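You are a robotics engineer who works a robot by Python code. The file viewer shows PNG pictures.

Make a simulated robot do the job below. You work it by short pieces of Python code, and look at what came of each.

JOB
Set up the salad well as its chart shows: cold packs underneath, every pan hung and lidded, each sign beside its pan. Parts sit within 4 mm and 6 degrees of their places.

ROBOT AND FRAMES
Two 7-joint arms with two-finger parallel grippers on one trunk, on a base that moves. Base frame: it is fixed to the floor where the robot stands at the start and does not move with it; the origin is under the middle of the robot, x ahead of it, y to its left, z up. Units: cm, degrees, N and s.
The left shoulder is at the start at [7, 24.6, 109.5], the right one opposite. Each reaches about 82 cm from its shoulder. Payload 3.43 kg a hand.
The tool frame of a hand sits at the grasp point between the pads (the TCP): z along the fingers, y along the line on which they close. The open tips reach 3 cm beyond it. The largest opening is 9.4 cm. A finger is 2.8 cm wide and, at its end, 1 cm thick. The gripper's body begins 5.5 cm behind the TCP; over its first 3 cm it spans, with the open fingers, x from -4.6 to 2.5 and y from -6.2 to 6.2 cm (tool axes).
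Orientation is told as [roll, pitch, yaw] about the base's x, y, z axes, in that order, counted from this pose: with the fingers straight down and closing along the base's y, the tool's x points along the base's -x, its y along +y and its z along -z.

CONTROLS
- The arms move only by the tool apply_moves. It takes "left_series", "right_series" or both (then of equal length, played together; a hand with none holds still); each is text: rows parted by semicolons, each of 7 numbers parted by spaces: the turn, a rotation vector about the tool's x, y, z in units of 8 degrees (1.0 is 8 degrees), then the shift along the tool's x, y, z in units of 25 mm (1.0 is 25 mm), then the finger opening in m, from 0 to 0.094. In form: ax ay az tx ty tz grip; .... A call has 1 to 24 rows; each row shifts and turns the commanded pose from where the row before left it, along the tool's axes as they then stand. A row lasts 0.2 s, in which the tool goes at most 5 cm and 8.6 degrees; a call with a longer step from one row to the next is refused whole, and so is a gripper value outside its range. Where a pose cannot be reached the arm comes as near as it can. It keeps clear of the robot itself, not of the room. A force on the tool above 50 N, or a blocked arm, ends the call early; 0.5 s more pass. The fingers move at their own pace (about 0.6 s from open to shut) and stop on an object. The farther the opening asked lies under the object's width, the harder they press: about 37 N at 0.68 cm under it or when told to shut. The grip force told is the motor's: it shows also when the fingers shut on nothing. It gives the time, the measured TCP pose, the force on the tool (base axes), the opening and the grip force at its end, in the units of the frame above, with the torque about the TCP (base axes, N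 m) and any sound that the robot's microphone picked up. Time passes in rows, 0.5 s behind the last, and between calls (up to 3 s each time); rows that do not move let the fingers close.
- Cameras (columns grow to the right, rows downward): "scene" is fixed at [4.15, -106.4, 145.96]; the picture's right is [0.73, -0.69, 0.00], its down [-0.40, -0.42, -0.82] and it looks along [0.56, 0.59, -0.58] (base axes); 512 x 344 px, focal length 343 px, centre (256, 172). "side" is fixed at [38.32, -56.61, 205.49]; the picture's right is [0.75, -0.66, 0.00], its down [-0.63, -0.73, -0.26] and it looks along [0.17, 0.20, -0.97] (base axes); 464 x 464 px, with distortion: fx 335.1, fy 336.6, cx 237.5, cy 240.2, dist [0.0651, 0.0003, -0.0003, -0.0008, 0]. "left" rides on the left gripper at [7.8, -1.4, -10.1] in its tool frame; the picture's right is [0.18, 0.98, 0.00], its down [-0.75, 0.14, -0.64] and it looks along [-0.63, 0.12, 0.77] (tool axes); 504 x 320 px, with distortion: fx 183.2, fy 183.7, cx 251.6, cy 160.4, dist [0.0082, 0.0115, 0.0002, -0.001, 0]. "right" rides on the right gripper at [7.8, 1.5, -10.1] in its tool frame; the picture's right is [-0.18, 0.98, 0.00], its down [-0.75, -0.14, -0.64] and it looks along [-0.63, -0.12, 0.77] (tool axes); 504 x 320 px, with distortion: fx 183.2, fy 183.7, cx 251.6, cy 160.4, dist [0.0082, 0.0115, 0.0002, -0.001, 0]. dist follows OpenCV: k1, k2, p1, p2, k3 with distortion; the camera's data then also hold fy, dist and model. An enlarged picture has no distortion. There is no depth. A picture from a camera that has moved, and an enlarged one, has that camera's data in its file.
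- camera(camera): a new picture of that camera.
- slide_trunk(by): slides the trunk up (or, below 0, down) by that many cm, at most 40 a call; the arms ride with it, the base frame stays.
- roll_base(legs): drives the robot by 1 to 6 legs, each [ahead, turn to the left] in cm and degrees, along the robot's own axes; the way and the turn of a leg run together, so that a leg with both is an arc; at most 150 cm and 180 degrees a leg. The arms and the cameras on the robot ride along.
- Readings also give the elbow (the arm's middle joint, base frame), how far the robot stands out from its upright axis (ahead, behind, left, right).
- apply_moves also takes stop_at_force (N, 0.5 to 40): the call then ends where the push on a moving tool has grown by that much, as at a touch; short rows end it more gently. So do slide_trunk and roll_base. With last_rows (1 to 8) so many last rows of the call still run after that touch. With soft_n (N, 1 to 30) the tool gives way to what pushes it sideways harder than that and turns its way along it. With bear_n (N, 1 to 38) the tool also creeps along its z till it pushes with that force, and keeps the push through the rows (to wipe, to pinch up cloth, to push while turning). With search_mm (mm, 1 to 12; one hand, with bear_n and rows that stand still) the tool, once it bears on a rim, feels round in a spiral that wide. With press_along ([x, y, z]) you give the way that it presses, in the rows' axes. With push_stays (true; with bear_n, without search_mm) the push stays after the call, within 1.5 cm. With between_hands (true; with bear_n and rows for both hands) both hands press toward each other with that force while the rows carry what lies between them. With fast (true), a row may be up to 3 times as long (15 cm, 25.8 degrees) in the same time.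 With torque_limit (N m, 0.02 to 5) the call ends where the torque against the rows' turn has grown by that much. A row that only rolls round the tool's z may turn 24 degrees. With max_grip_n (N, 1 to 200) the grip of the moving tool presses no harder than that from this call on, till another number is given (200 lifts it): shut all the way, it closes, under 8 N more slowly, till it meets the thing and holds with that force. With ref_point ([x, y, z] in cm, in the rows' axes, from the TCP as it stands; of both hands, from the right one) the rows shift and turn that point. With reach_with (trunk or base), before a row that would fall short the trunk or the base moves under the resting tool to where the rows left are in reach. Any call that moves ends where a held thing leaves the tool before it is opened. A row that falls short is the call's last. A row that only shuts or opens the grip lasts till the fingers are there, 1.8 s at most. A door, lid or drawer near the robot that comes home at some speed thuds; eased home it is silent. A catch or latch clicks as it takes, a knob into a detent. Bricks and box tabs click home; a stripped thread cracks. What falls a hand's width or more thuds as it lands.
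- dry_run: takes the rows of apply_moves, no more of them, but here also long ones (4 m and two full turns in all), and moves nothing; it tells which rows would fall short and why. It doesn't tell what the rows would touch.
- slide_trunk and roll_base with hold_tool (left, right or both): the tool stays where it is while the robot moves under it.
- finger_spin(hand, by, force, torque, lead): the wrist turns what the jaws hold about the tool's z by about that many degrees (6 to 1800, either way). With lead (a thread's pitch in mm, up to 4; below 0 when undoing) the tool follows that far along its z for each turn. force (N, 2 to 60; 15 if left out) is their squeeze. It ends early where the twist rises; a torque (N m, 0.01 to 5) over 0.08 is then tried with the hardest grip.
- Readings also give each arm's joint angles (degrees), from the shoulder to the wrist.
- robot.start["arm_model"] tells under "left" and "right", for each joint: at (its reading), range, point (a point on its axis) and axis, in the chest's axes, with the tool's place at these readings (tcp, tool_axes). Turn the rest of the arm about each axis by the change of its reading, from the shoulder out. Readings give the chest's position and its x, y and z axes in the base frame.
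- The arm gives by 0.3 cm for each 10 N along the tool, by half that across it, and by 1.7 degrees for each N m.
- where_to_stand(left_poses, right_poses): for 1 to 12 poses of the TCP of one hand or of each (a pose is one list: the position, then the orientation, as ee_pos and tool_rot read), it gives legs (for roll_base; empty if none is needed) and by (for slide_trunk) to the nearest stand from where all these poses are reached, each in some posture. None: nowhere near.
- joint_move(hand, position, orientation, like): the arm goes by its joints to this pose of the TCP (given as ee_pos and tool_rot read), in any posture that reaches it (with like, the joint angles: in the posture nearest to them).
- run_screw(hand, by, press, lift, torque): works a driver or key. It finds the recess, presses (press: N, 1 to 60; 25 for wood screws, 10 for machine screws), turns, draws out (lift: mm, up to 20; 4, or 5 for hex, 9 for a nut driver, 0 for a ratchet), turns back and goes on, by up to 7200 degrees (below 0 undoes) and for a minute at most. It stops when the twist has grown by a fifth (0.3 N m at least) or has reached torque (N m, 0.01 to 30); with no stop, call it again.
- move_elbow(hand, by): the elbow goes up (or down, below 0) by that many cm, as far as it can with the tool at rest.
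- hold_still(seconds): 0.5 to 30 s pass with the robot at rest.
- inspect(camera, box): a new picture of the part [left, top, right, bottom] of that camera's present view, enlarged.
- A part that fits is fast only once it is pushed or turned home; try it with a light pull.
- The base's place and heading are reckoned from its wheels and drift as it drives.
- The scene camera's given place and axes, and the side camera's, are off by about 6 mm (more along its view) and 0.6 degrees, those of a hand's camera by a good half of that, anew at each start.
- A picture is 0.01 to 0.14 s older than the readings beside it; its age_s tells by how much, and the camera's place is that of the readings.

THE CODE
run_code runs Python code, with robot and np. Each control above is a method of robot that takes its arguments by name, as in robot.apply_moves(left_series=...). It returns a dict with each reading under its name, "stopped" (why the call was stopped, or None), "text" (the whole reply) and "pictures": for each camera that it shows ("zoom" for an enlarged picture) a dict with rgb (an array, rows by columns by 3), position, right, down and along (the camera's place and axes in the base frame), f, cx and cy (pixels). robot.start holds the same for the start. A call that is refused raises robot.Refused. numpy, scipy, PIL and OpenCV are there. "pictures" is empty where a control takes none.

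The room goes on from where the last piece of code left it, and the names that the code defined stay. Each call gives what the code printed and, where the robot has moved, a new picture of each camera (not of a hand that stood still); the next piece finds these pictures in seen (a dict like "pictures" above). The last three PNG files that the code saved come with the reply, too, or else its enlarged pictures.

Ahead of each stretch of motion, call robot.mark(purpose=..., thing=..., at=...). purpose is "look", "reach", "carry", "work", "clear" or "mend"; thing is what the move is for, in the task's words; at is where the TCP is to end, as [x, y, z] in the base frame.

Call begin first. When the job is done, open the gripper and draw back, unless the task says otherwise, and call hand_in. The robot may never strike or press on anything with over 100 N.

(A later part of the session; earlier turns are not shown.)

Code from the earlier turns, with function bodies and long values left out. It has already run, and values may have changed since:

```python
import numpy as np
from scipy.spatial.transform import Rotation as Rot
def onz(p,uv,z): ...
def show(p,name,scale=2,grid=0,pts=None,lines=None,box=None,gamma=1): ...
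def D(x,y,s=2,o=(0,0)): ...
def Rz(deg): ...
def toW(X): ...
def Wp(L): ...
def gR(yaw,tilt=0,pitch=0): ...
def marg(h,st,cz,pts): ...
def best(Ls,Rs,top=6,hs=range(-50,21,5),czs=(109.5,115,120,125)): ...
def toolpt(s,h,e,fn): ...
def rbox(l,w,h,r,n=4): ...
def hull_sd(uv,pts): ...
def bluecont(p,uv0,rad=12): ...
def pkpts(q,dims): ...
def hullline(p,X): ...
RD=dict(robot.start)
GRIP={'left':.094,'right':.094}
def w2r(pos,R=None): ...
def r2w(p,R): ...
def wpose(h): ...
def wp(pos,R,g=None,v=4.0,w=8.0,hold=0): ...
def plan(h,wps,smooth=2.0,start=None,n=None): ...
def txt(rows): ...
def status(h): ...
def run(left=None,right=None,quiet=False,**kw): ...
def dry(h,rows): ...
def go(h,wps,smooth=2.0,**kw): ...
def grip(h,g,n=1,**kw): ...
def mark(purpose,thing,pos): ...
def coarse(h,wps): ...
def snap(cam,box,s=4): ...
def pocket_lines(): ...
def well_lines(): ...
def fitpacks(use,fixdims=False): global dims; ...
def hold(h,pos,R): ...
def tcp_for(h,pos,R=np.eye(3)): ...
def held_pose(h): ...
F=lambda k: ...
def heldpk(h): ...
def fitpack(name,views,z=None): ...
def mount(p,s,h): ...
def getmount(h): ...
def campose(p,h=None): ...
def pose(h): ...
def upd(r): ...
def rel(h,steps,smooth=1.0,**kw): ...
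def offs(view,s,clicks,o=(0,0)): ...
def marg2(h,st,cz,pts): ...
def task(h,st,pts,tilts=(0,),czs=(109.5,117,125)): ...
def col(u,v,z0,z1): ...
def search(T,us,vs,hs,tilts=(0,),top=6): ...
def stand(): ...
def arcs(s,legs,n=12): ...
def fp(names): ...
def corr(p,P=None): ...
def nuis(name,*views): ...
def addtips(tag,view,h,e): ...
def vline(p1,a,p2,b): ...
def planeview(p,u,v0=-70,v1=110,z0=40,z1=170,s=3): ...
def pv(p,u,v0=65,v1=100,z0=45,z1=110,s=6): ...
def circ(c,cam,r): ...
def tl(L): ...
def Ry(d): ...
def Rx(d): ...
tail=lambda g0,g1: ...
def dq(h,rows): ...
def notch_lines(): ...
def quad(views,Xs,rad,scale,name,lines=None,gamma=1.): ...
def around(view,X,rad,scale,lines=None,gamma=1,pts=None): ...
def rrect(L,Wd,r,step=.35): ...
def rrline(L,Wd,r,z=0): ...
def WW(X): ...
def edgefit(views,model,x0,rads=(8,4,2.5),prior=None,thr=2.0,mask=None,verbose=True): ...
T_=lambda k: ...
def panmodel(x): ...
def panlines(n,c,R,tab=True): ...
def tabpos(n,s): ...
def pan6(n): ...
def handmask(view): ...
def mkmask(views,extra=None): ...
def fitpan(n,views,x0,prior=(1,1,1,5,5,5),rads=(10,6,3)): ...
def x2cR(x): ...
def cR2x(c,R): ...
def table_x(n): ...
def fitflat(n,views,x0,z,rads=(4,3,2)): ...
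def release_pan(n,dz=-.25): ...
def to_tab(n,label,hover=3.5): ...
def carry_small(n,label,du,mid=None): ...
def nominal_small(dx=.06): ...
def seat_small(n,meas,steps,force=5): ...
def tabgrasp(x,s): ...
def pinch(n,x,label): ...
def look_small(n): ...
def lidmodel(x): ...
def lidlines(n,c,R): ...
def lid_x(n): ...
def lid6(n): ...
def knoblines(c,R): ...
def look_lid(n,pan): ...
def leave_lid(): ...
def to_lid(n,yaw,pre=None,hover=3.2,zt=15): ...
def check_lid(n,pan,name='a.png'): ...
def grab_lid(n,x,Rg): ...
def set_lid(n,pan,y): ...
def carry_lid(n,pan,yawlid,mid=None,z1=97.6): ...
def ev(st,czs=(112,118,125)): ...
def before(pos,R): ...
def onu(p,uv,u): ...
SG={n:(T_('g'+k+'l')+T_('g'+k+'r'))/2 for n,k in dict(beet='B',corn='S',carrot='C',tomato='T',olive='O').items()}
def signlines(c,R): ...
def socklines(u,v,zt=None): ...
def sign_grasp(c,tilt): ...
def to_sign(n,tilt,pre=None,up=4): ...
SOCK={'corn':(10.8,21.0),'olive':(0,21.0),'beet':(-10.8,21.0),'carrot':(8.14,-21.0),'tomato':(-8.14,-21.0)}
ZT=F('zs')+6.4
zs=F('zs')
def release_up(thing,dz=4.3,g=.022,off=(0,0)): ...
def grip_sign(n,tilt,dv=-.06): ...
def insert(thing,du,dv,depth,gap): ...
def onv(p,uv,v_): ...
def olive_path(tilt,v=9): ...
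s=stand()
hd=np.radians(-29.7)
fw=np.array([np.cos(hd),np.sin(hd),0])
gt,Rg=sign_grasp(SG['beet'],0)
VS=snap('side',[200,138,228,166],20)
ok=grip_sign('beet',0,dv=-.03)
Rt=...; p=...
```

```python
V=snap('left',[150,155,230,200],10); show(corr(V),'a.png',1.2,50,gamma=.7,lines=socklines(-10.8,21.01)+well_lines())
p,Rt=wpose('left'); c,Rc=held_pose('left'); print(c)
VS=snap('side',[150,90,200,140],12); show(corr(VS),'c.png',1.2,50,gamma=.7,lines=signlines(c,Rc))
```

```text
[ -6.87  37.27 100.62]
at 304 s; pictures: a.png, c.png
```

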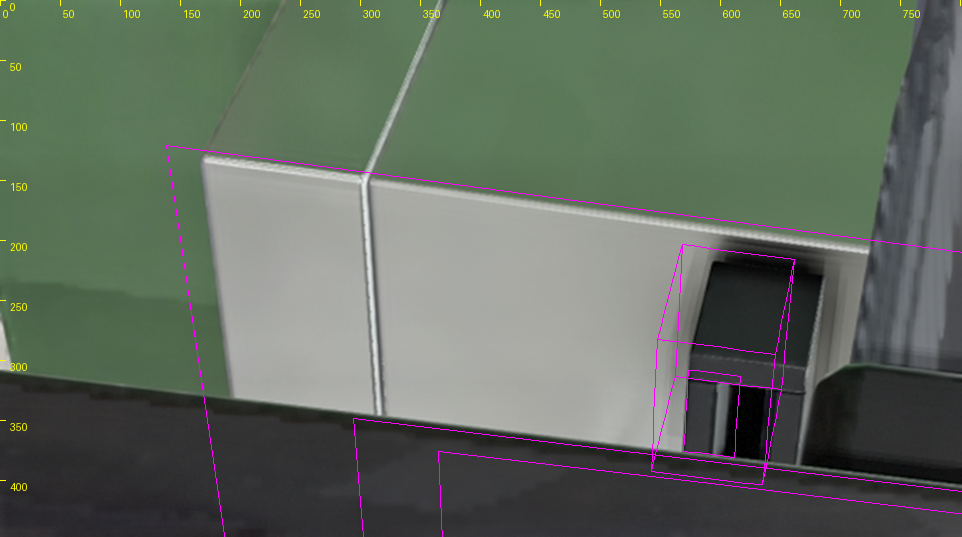

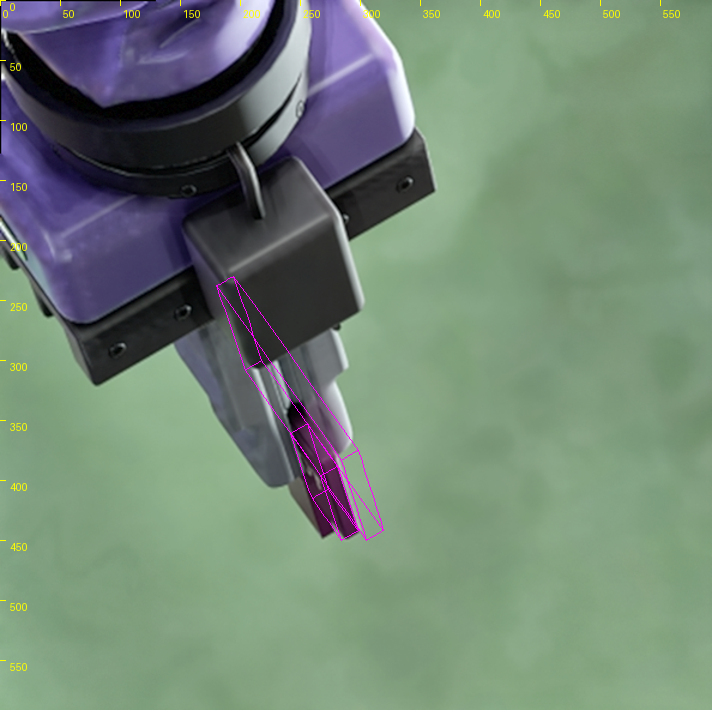

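```python
cl=corr(V)
q=np.array([toW(onz(cl,D(x,y,1.2),z)) for x,y,z in [(689,353,zs),(807,369,zs),(711,261,89.14),(823,275,89.14)]]); print(q)
su,sv=q[:,0].mean(),q[:,1].mean()-1.38; print(su,sv)
assert abs(su+10.8)<.8 and abs(sv-21)<.8
ph,Rh=tcp_for('left',[su,sv,ZT+1.1])
wps=[wp(ph+[0,2.0,1.8],Rh,v=4.2),wp(ph+[0,0,.8],Rh,v=2.5),wp(ph,Rh,v=1.2)]
rows,S=plan('left',wps,smooth=1.5); t_=dq('left',rows[:24]); print(len(rows),t_)
if t_=='OK':
    mark('carry','beetroot sign',ph+[0,0,-3]); r=run(left=rows)
    c,Rc=held_pose('left'); print(c,Rot.from_matrix(Rc).as_euler('xyz',degrees=True))
    V=snap('left',[234,80,270,126],14); show(corr(V),'a.png',1.4,50,gamma=.55)
    show(corr(V),'b.png',1.4,50,gamma=.55,lines=signlines(c,Rc)+socklines(su,sv))
```

```text
[[-11.16  22.2   90.96]
 [ -9.58  22.18  90.96]
 [-11.17  22.13  89.14]
 [ -9.6   22.14  89.14]]
-10.377943412915956 20.782363701131647
7 OK
rows 7 clock 306.2 ["left joints allow a turn about the tool's z of: [190.0, -150.0]"]
left well [-10.7   20.87  99.07] rpy [  0.05  -0.23 -89.97] open 0.37 gripF 37.0 F [0.2, 0.8, 0.3] T [0.01, 0.01, 0.0] q [93.5, 99.7, 97.4, 137.2, -41.0, -120.9, 18.9] elb [49.99, 29.1, 112.94] chest z 113.0
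[-10.7   21.01  98.58] [-0.23 -0.05  0.03]
at 306 s; pictures: scene, left, side, a.png, b.png
```

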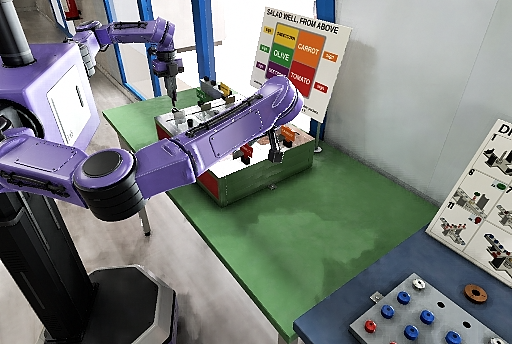

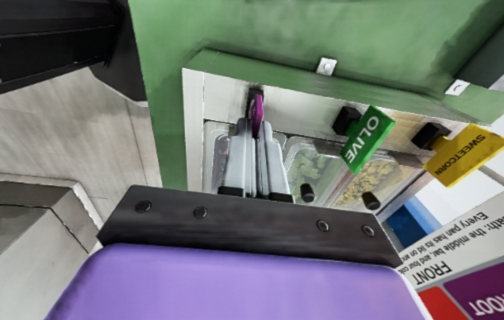

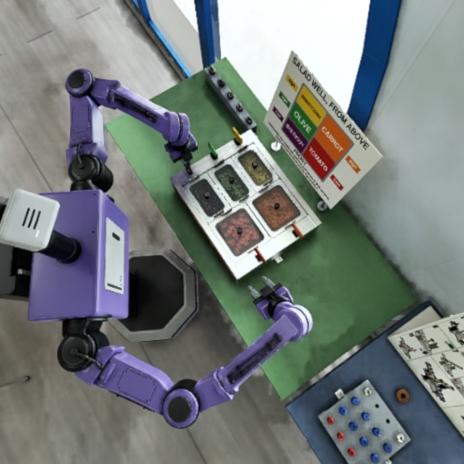

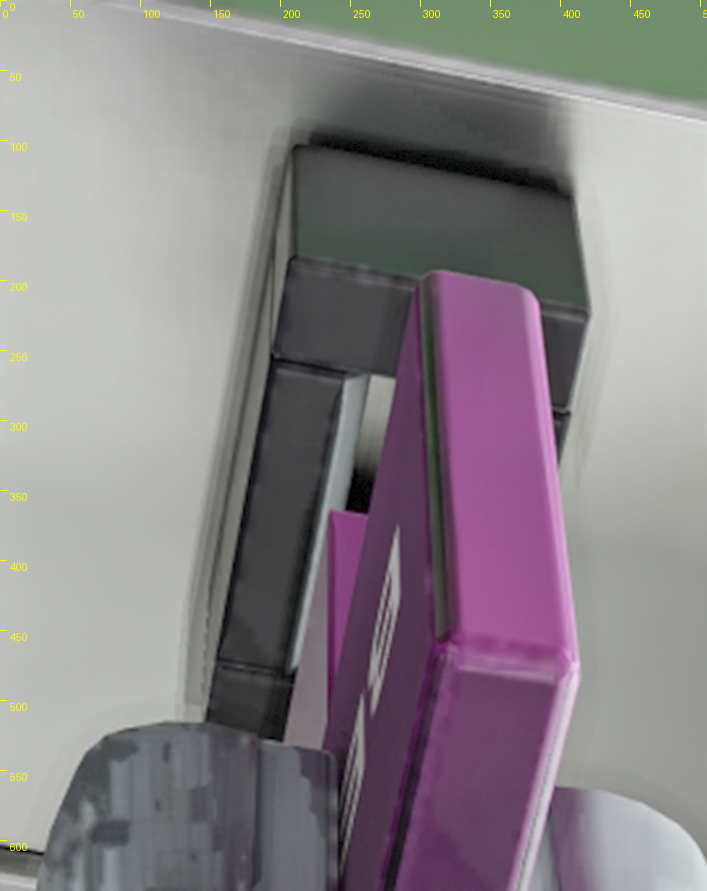

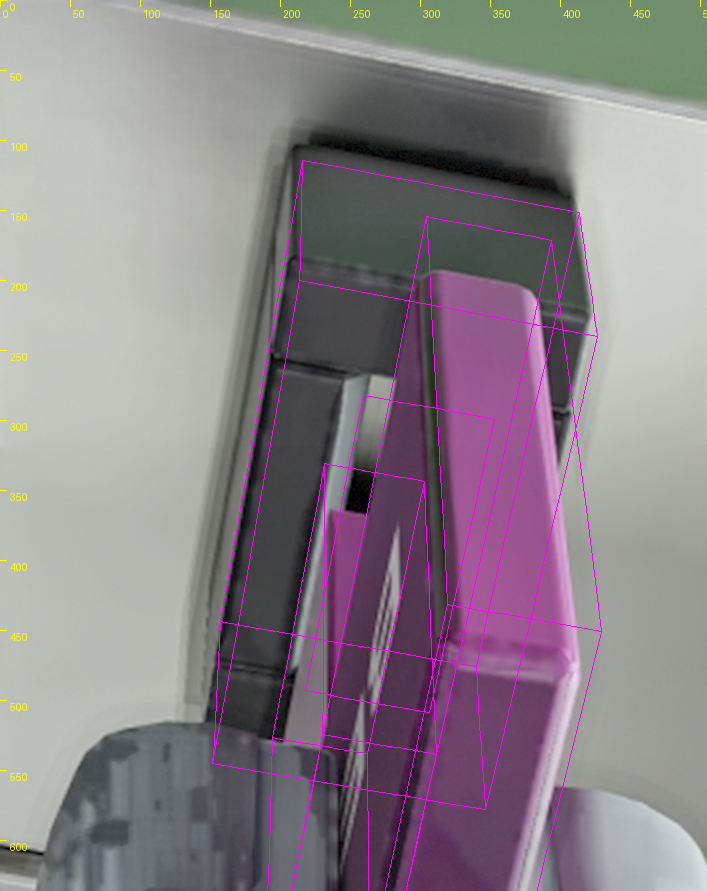

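```python
cl=corr(V); za=c[2]-5.98
sl=toW(onz(cl,D(345,372,1.4),zs)); st=toW(onz(cl,D(330,510,1.4),za)); print(sl,st,[toW(onz(cl,D(x,y,1.4),zs)) for x,y in [(291,257),(591,310),(285,672)]])
du=sl[0]+.17-st[0]; dv=sl[1]-.1-st[1]; print(du,dv)
assert abs(du)<.5 and abs(dv)<.4
c,Rc=insert('beetroot sign',du,dv,c[2]-95.5,c[2]-95.5-1.82)
VC=snap('scene',[155,85,200,130],12); show(corr(VC),'c.png',1.4,50,gamma=.7,lines=signlines(np.array([-10.8,21.01,95.52]),np.eye(3))+socklines(-10.8,21.01))
```

```text
[-10.84  21.74  90.96] [-10.91  21.69  92.6 ] [array([-11.22,  22.27,  90.96]), array([-9.66, 22.29, 90.96]), array([-10.86,  20.02,  90.96])]
0.23820977215203065 -0.053761238063529504
STOPPED stopped in row 7 (left hand): the force on the tool changed by as much as was asked; the commanded pose now lies on the row's line, as far along as the tool got
rows 13 clock 308.2 ["left joints allow a turn about the tool's z of: [190.0, -160.0]", "stopped in row 7 (left hand): the force on the tool changed by as much as was asked; the commanded pose now lies on the row's line, as far along as the tool got"]
left well [-10.43  20.8   97.54] rpy [ -0.03   0.13 -89.96] open 0.37 gripF 37.1 F [-0.2, 2.6, 0.0] T [0.19, 0.0, 0.01] q [92.7, 99.4, 94.9, 136.9, -45.0, -118.0, 17.1] elb [50.78, 28.94, 113.11] chest z 113.0
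sign top [-10.43  20.95  97.05]
at 308 s; pictures: scene, left, side, c.png
```

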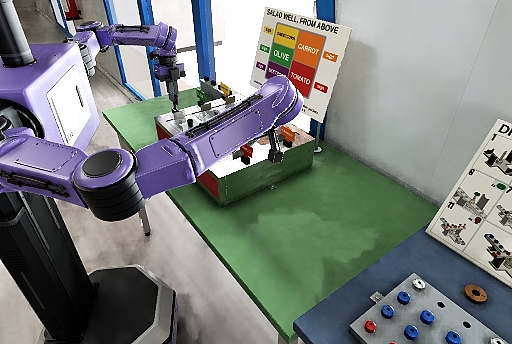

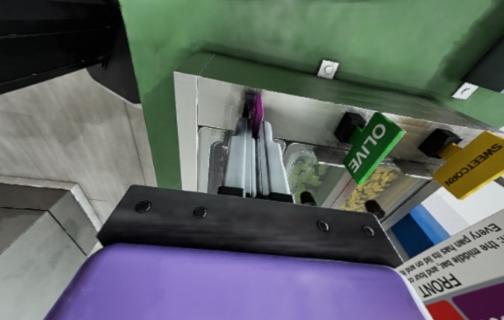

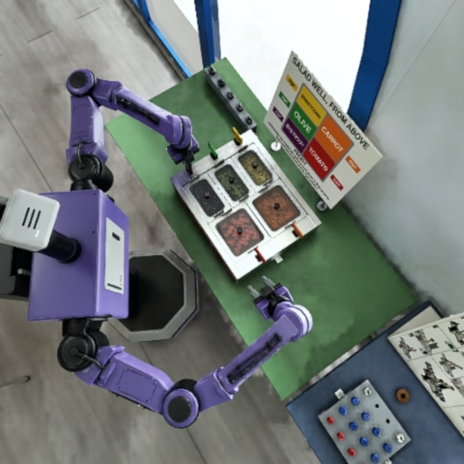

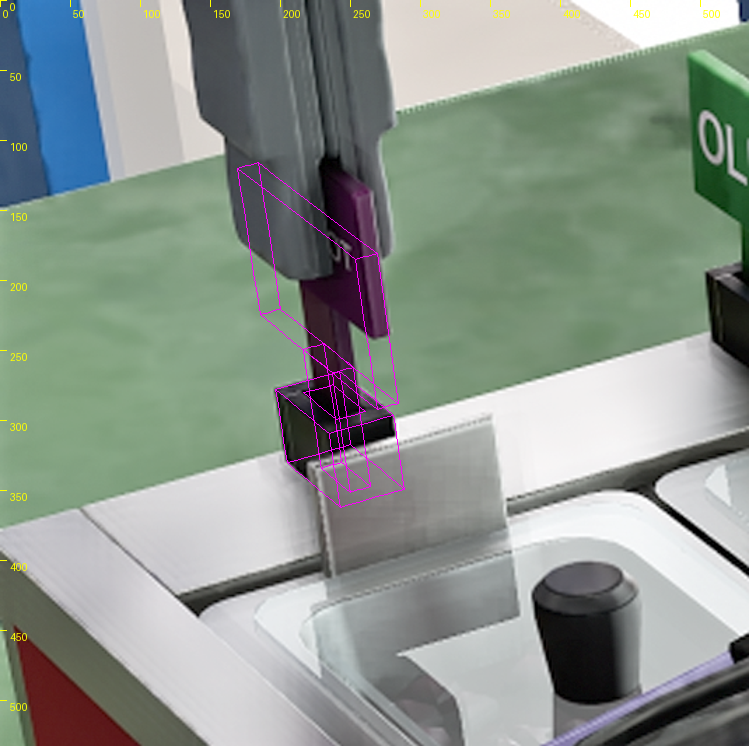

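```python
V=snap('left',[234,80,270,126],14); show(corr(V),'a.png',1.4,50,gamma=.55)
VS=snap('side',[176,156,202,182],22); show(corr(VS),'b.png',1.3,50,gamma=.55)
```

```text
at 308 s; pictures: a.png, b.png
```

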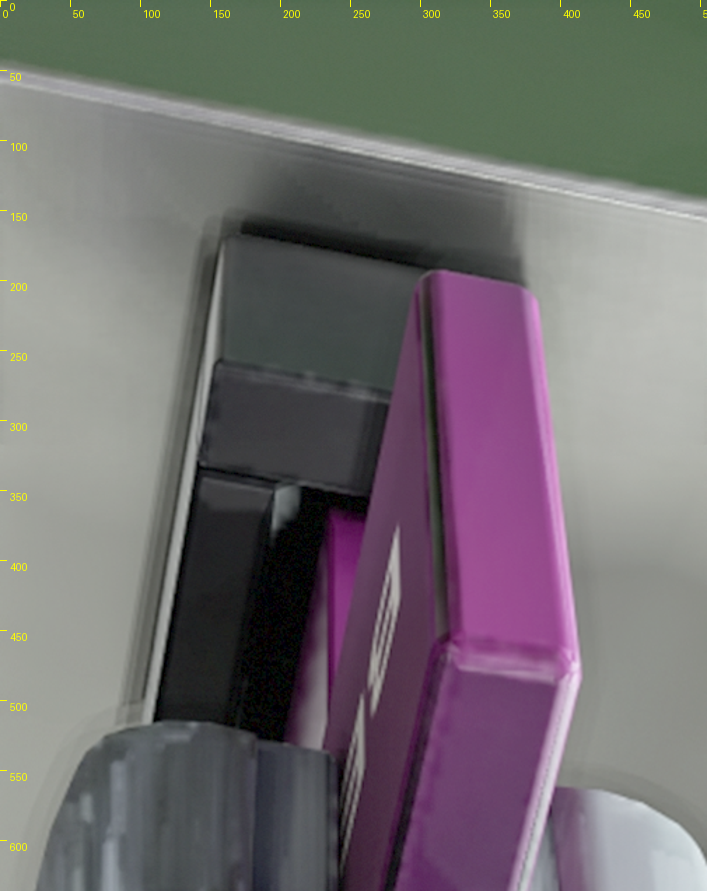

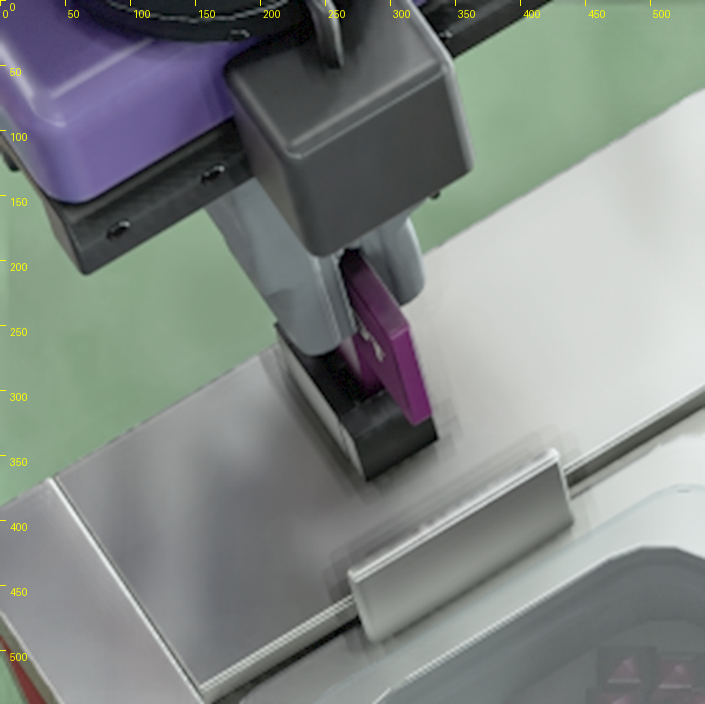

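```python
cl=corr(V); za=c[2]-5.98
sl=toW(onz(cl,D(274,484,1.4),zs)); st=toW(onz(cl,D(330,510,1.4),za)); print(sl,st, sl[0]+.17-st[0], sl[1]-.1-st[1])
print(np.array(RD['left_force'])@Rz(-37.3+29.63))
```

```text
[-10.93  21.69  90.96] [-10.64  21.66  91.07] -0.11275457829174051 -0.06904724760905978
[-0.55  2.55  0.  ]
at 308 s; pictures: none, as the robot has not moved
```

```python
p,Rt=wpose('left')
mark('carry','beetroot sign',p+[-.08,.08,-1.55])
r=rel('left',[([-.08,.08,-.1],.15),([-.08,.08,-1.15],.35),([-.08,.08,-1.85],.16)],smooth=0.5,stop_at_force=5)
c,Rc=held_pose('left'); print('sign top',c)
VC=snap('scene',[155,85,200,130],12); show(corr(VC),'c.png',1.4,50,gamma=.7,lines=signlines(np.array([-10.8,21.01,95.52]),np.eye(3))+socklines(-10.8,21.01))
```

```text
STOPPED stopped in row 9 (left hand): the force on the tool changed by as much as was asked; the commanded pose now lies on the row's line, as far along as the tool got
rows 9 clock 310.5 ["left joints allow a turn about the tool's z of: [190.0, -160.0]", "stopped in row 9 (left hand): the force on the tool changed by as much as was asked; the commanded pose now lies on the row's line, as far along as the tool got"]
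left well [-10.52  20.84  96.07] rpy [ -0.07  -0.03 -89.96] open 0.37 gripF 37.0 F [-0.1, 0.1, 1.0] T [0.08, -0.03, -0.03] q [92.2, 100.1, 92.6, 137.5, -48.9, -114.6, 14.9] elb [49.9, 29.12, 112.84] chest z 113.0
sign top [-10.52  20.99  95.58]
at 311 s; pictures: scene, left, side, c.png
```

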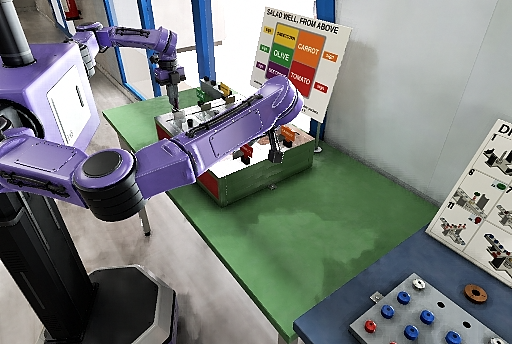

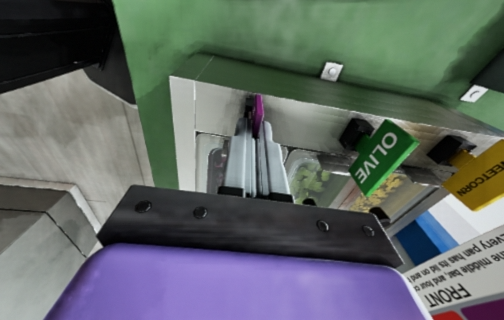

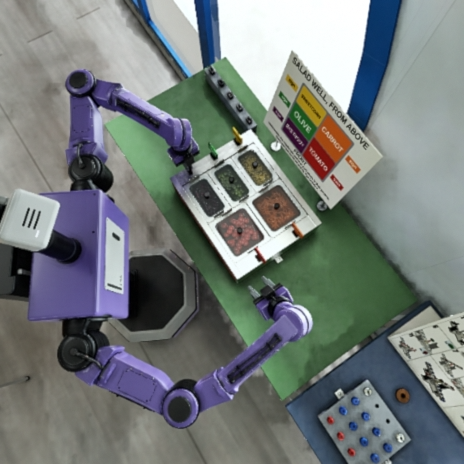

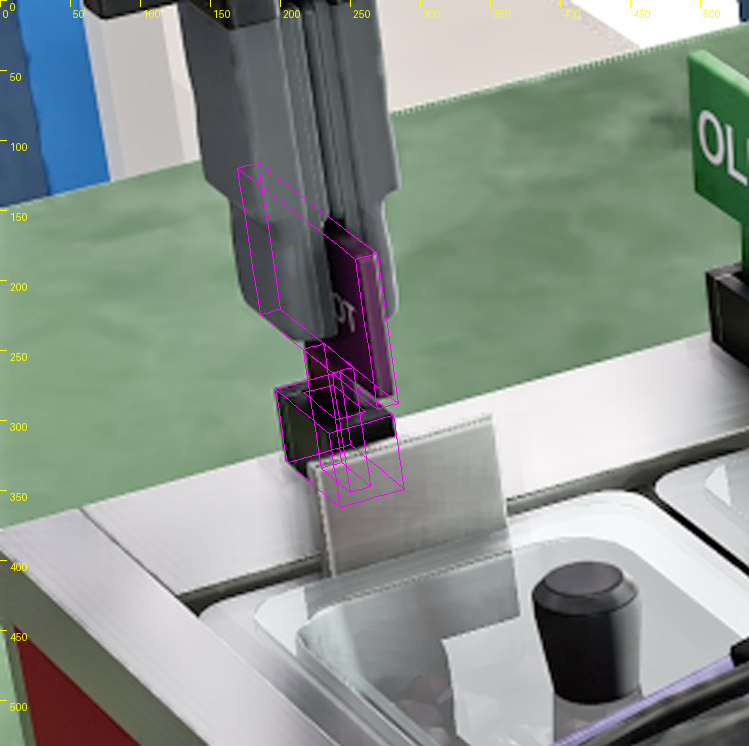

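```python
p,Rt=wpose('left'); pr,Rr=wpose('right')
GRIP['left']=.022
rl,_=plan('left',[wp(p+[0,0,4.8],Rt,v=2.5,g=.022),wp(p+[0,15,13],Rt,v=4,g=.08)],smooth=1.2)
rl=np.vstack([np.r_[np.zeros(6),.022],rl])
rr,_=plan('right',[wp(pr+[-1,-7,7],Rr,v=2,g=.08)],smooth=1.5,n=len(rl))
t1,t2=dq('left',rl),dq('right',rr); print(len(rl),t1,t2)
if t1=='OK' and t2=='OK':
    mark('clear','beetroot sign',p+[0,15,13]); r=run(left=rl,right=rr)
    VS=snap('side',[165,115,325,285],5); show(corr(VS),'a.png',1.1,100,gamma=.9)
    L=sum([signlines(np.array([u,v*21.01/21,95.52]),np.eye(3)) for u,v in SOCK.values()],[])
    VC=snap('scene',[150,70,320,200],5); show(corr(VC),'b.png',1.1,100,gamma=.8)
```

```text
9 OK OK
rows 9 clock 313.1 ["left joints allow a turn about the tool's z of: [190.0, -210.0]", "right joints allow a turn about the tool's z of: [240.0, -160.0]"]
left well [-10.41  35.7  109.01] rpy [  0.29   0.03 -89.95] open 7.98 gripF 0.2 F [0.3, -0.4, 0.8] T [0.0, 0.0, 0.01] q [90.7, 118.7, 117.7, 125.7, -12.6, -148.4, 10.3] elb [41.12, 33.21, 114.49] chest z 113.08
right well [-16.02 -38.03 111.09] rpy [ -0.12 -40.33  90.4 ] open 8.02 gripF 0.1 F [-0.4, 0.8, 0.4] T [-0.03, -0.02, 0.01] q [98.9, 33.9, 97.1, 55.6, 0.8, -134.1, -36.9] elb [16.36, -60.85, 117.4] chest z 113.08
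at 313 s; pictures: scene, right, left, side, a.png, b.png
```

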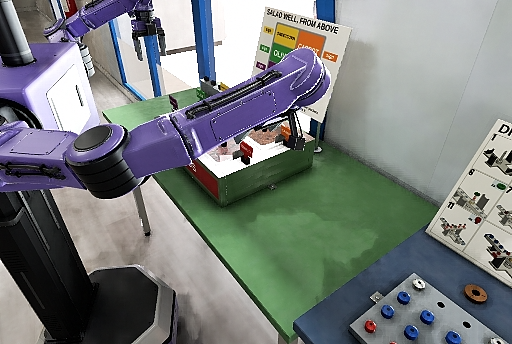

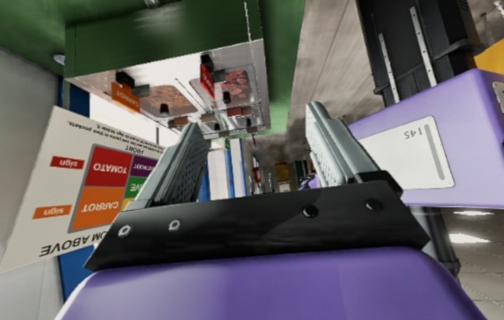

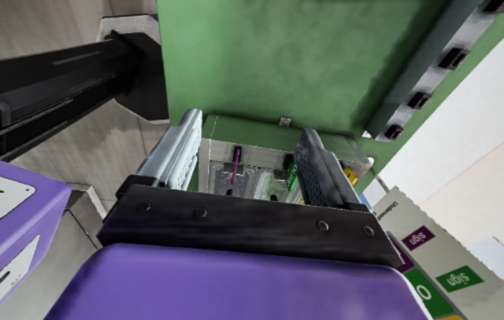

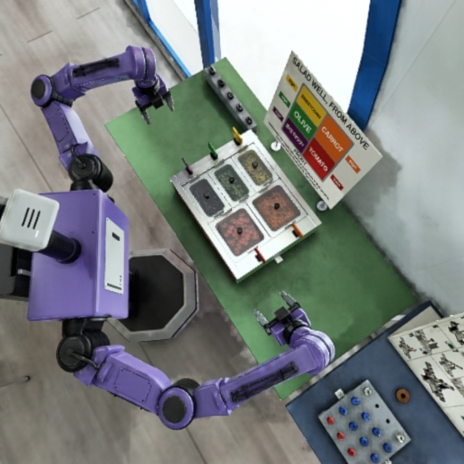

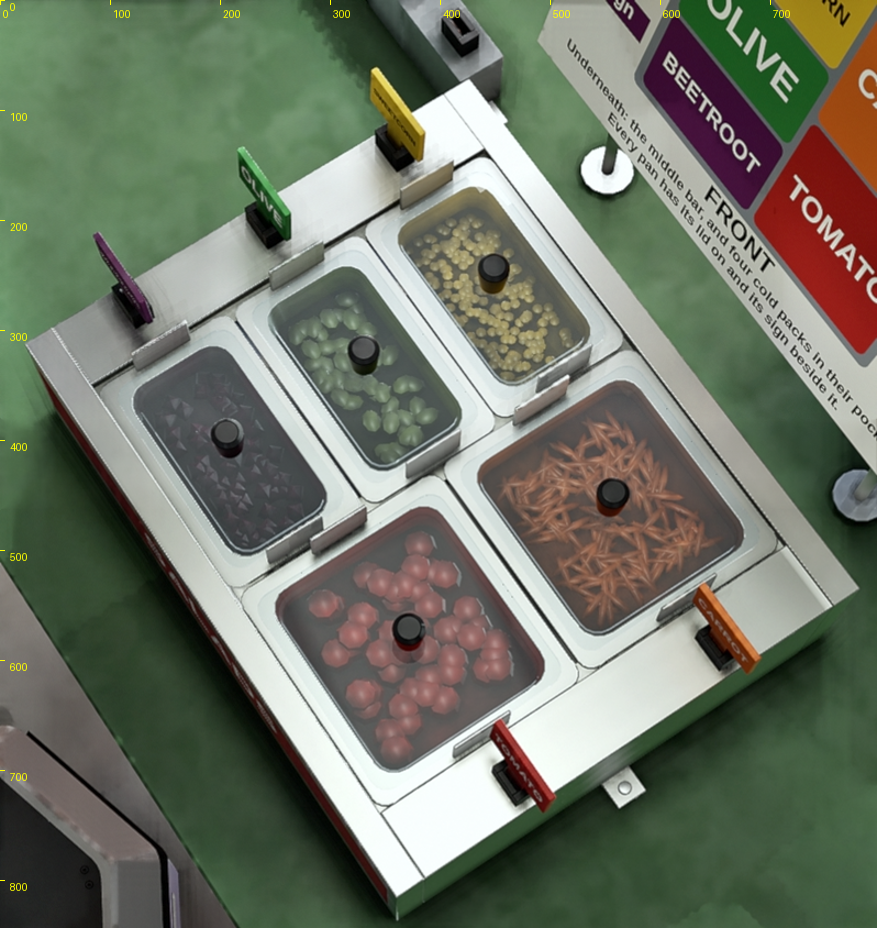

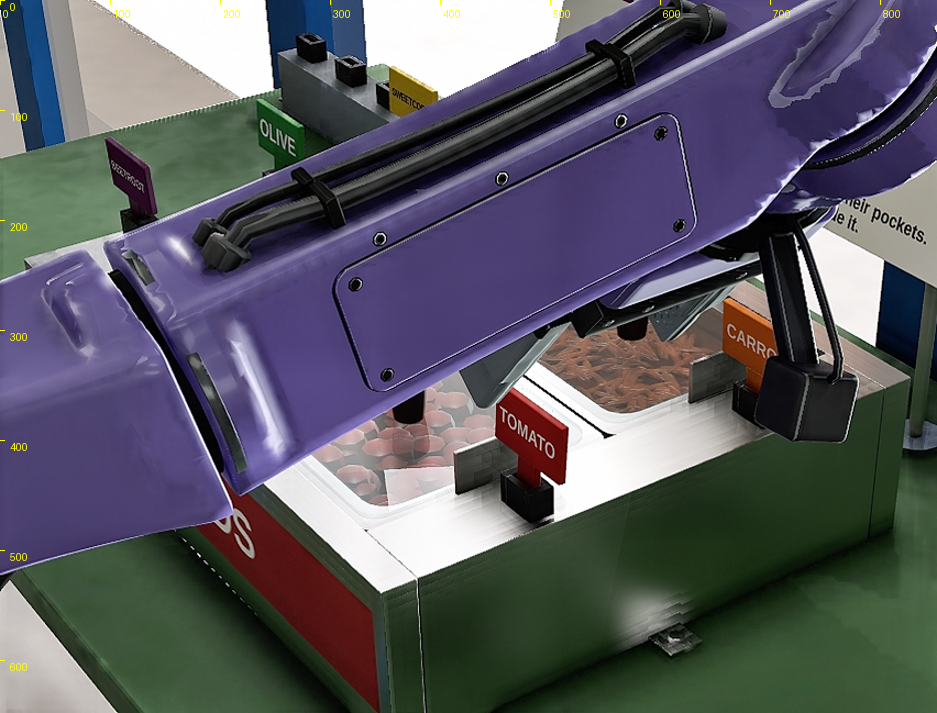

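```python
V=snap('left',[215,135,305,200],10); show(corr(V),'a.png',1.1,50,gamma=.6)
L=sum([signlines(np.array([u,v*21.01/21,95.52]),np.eye(3))+socklines(u,v*21.01/21) for u,v in SOCK.values()],[])
VS=snap('side',[176,122,248,182],14); show(corr(VS),'b.png',1.0,50,gamma=.7,lines=L)
VCh=snap('side',[258,45,388,215],5); show(corr(VCh),'c.png',1.1,200,gamma=.9)
```

```text
at 313 s; pictures: a.png, b.png, c.png
```

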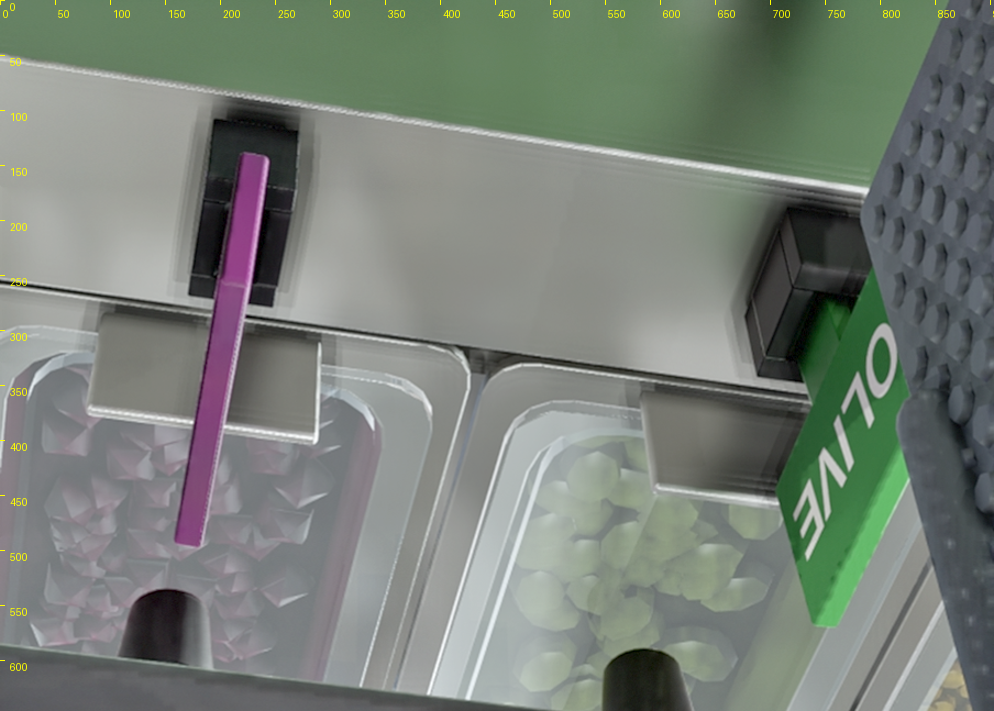

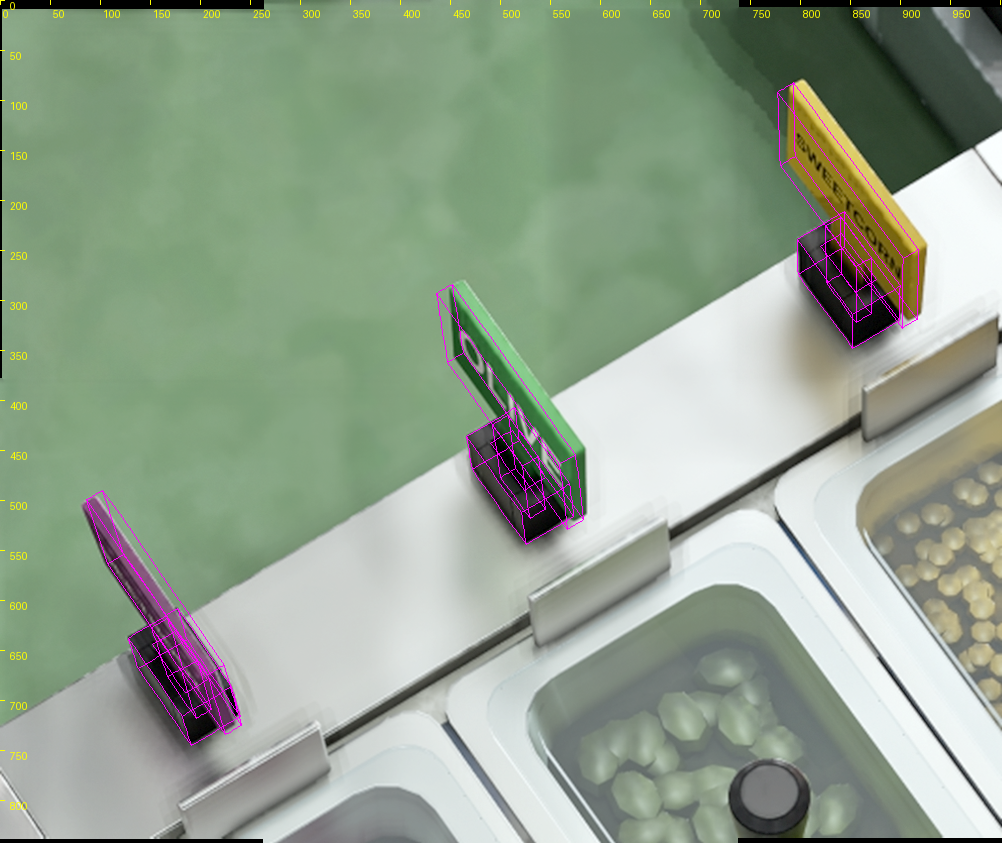

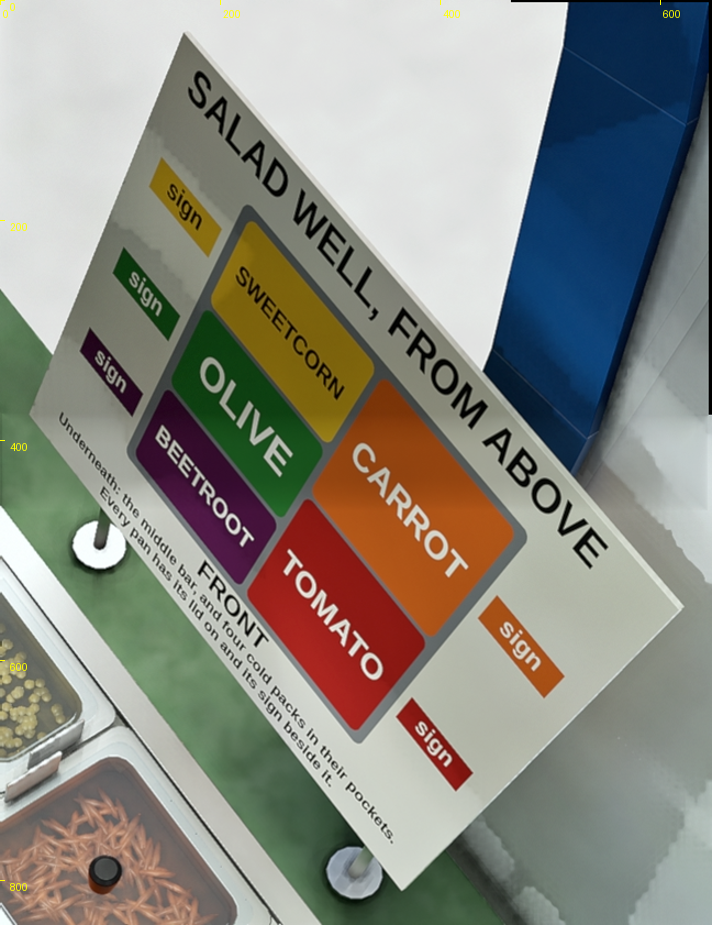

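Request:
hand_in()

```text
Handed in.
```

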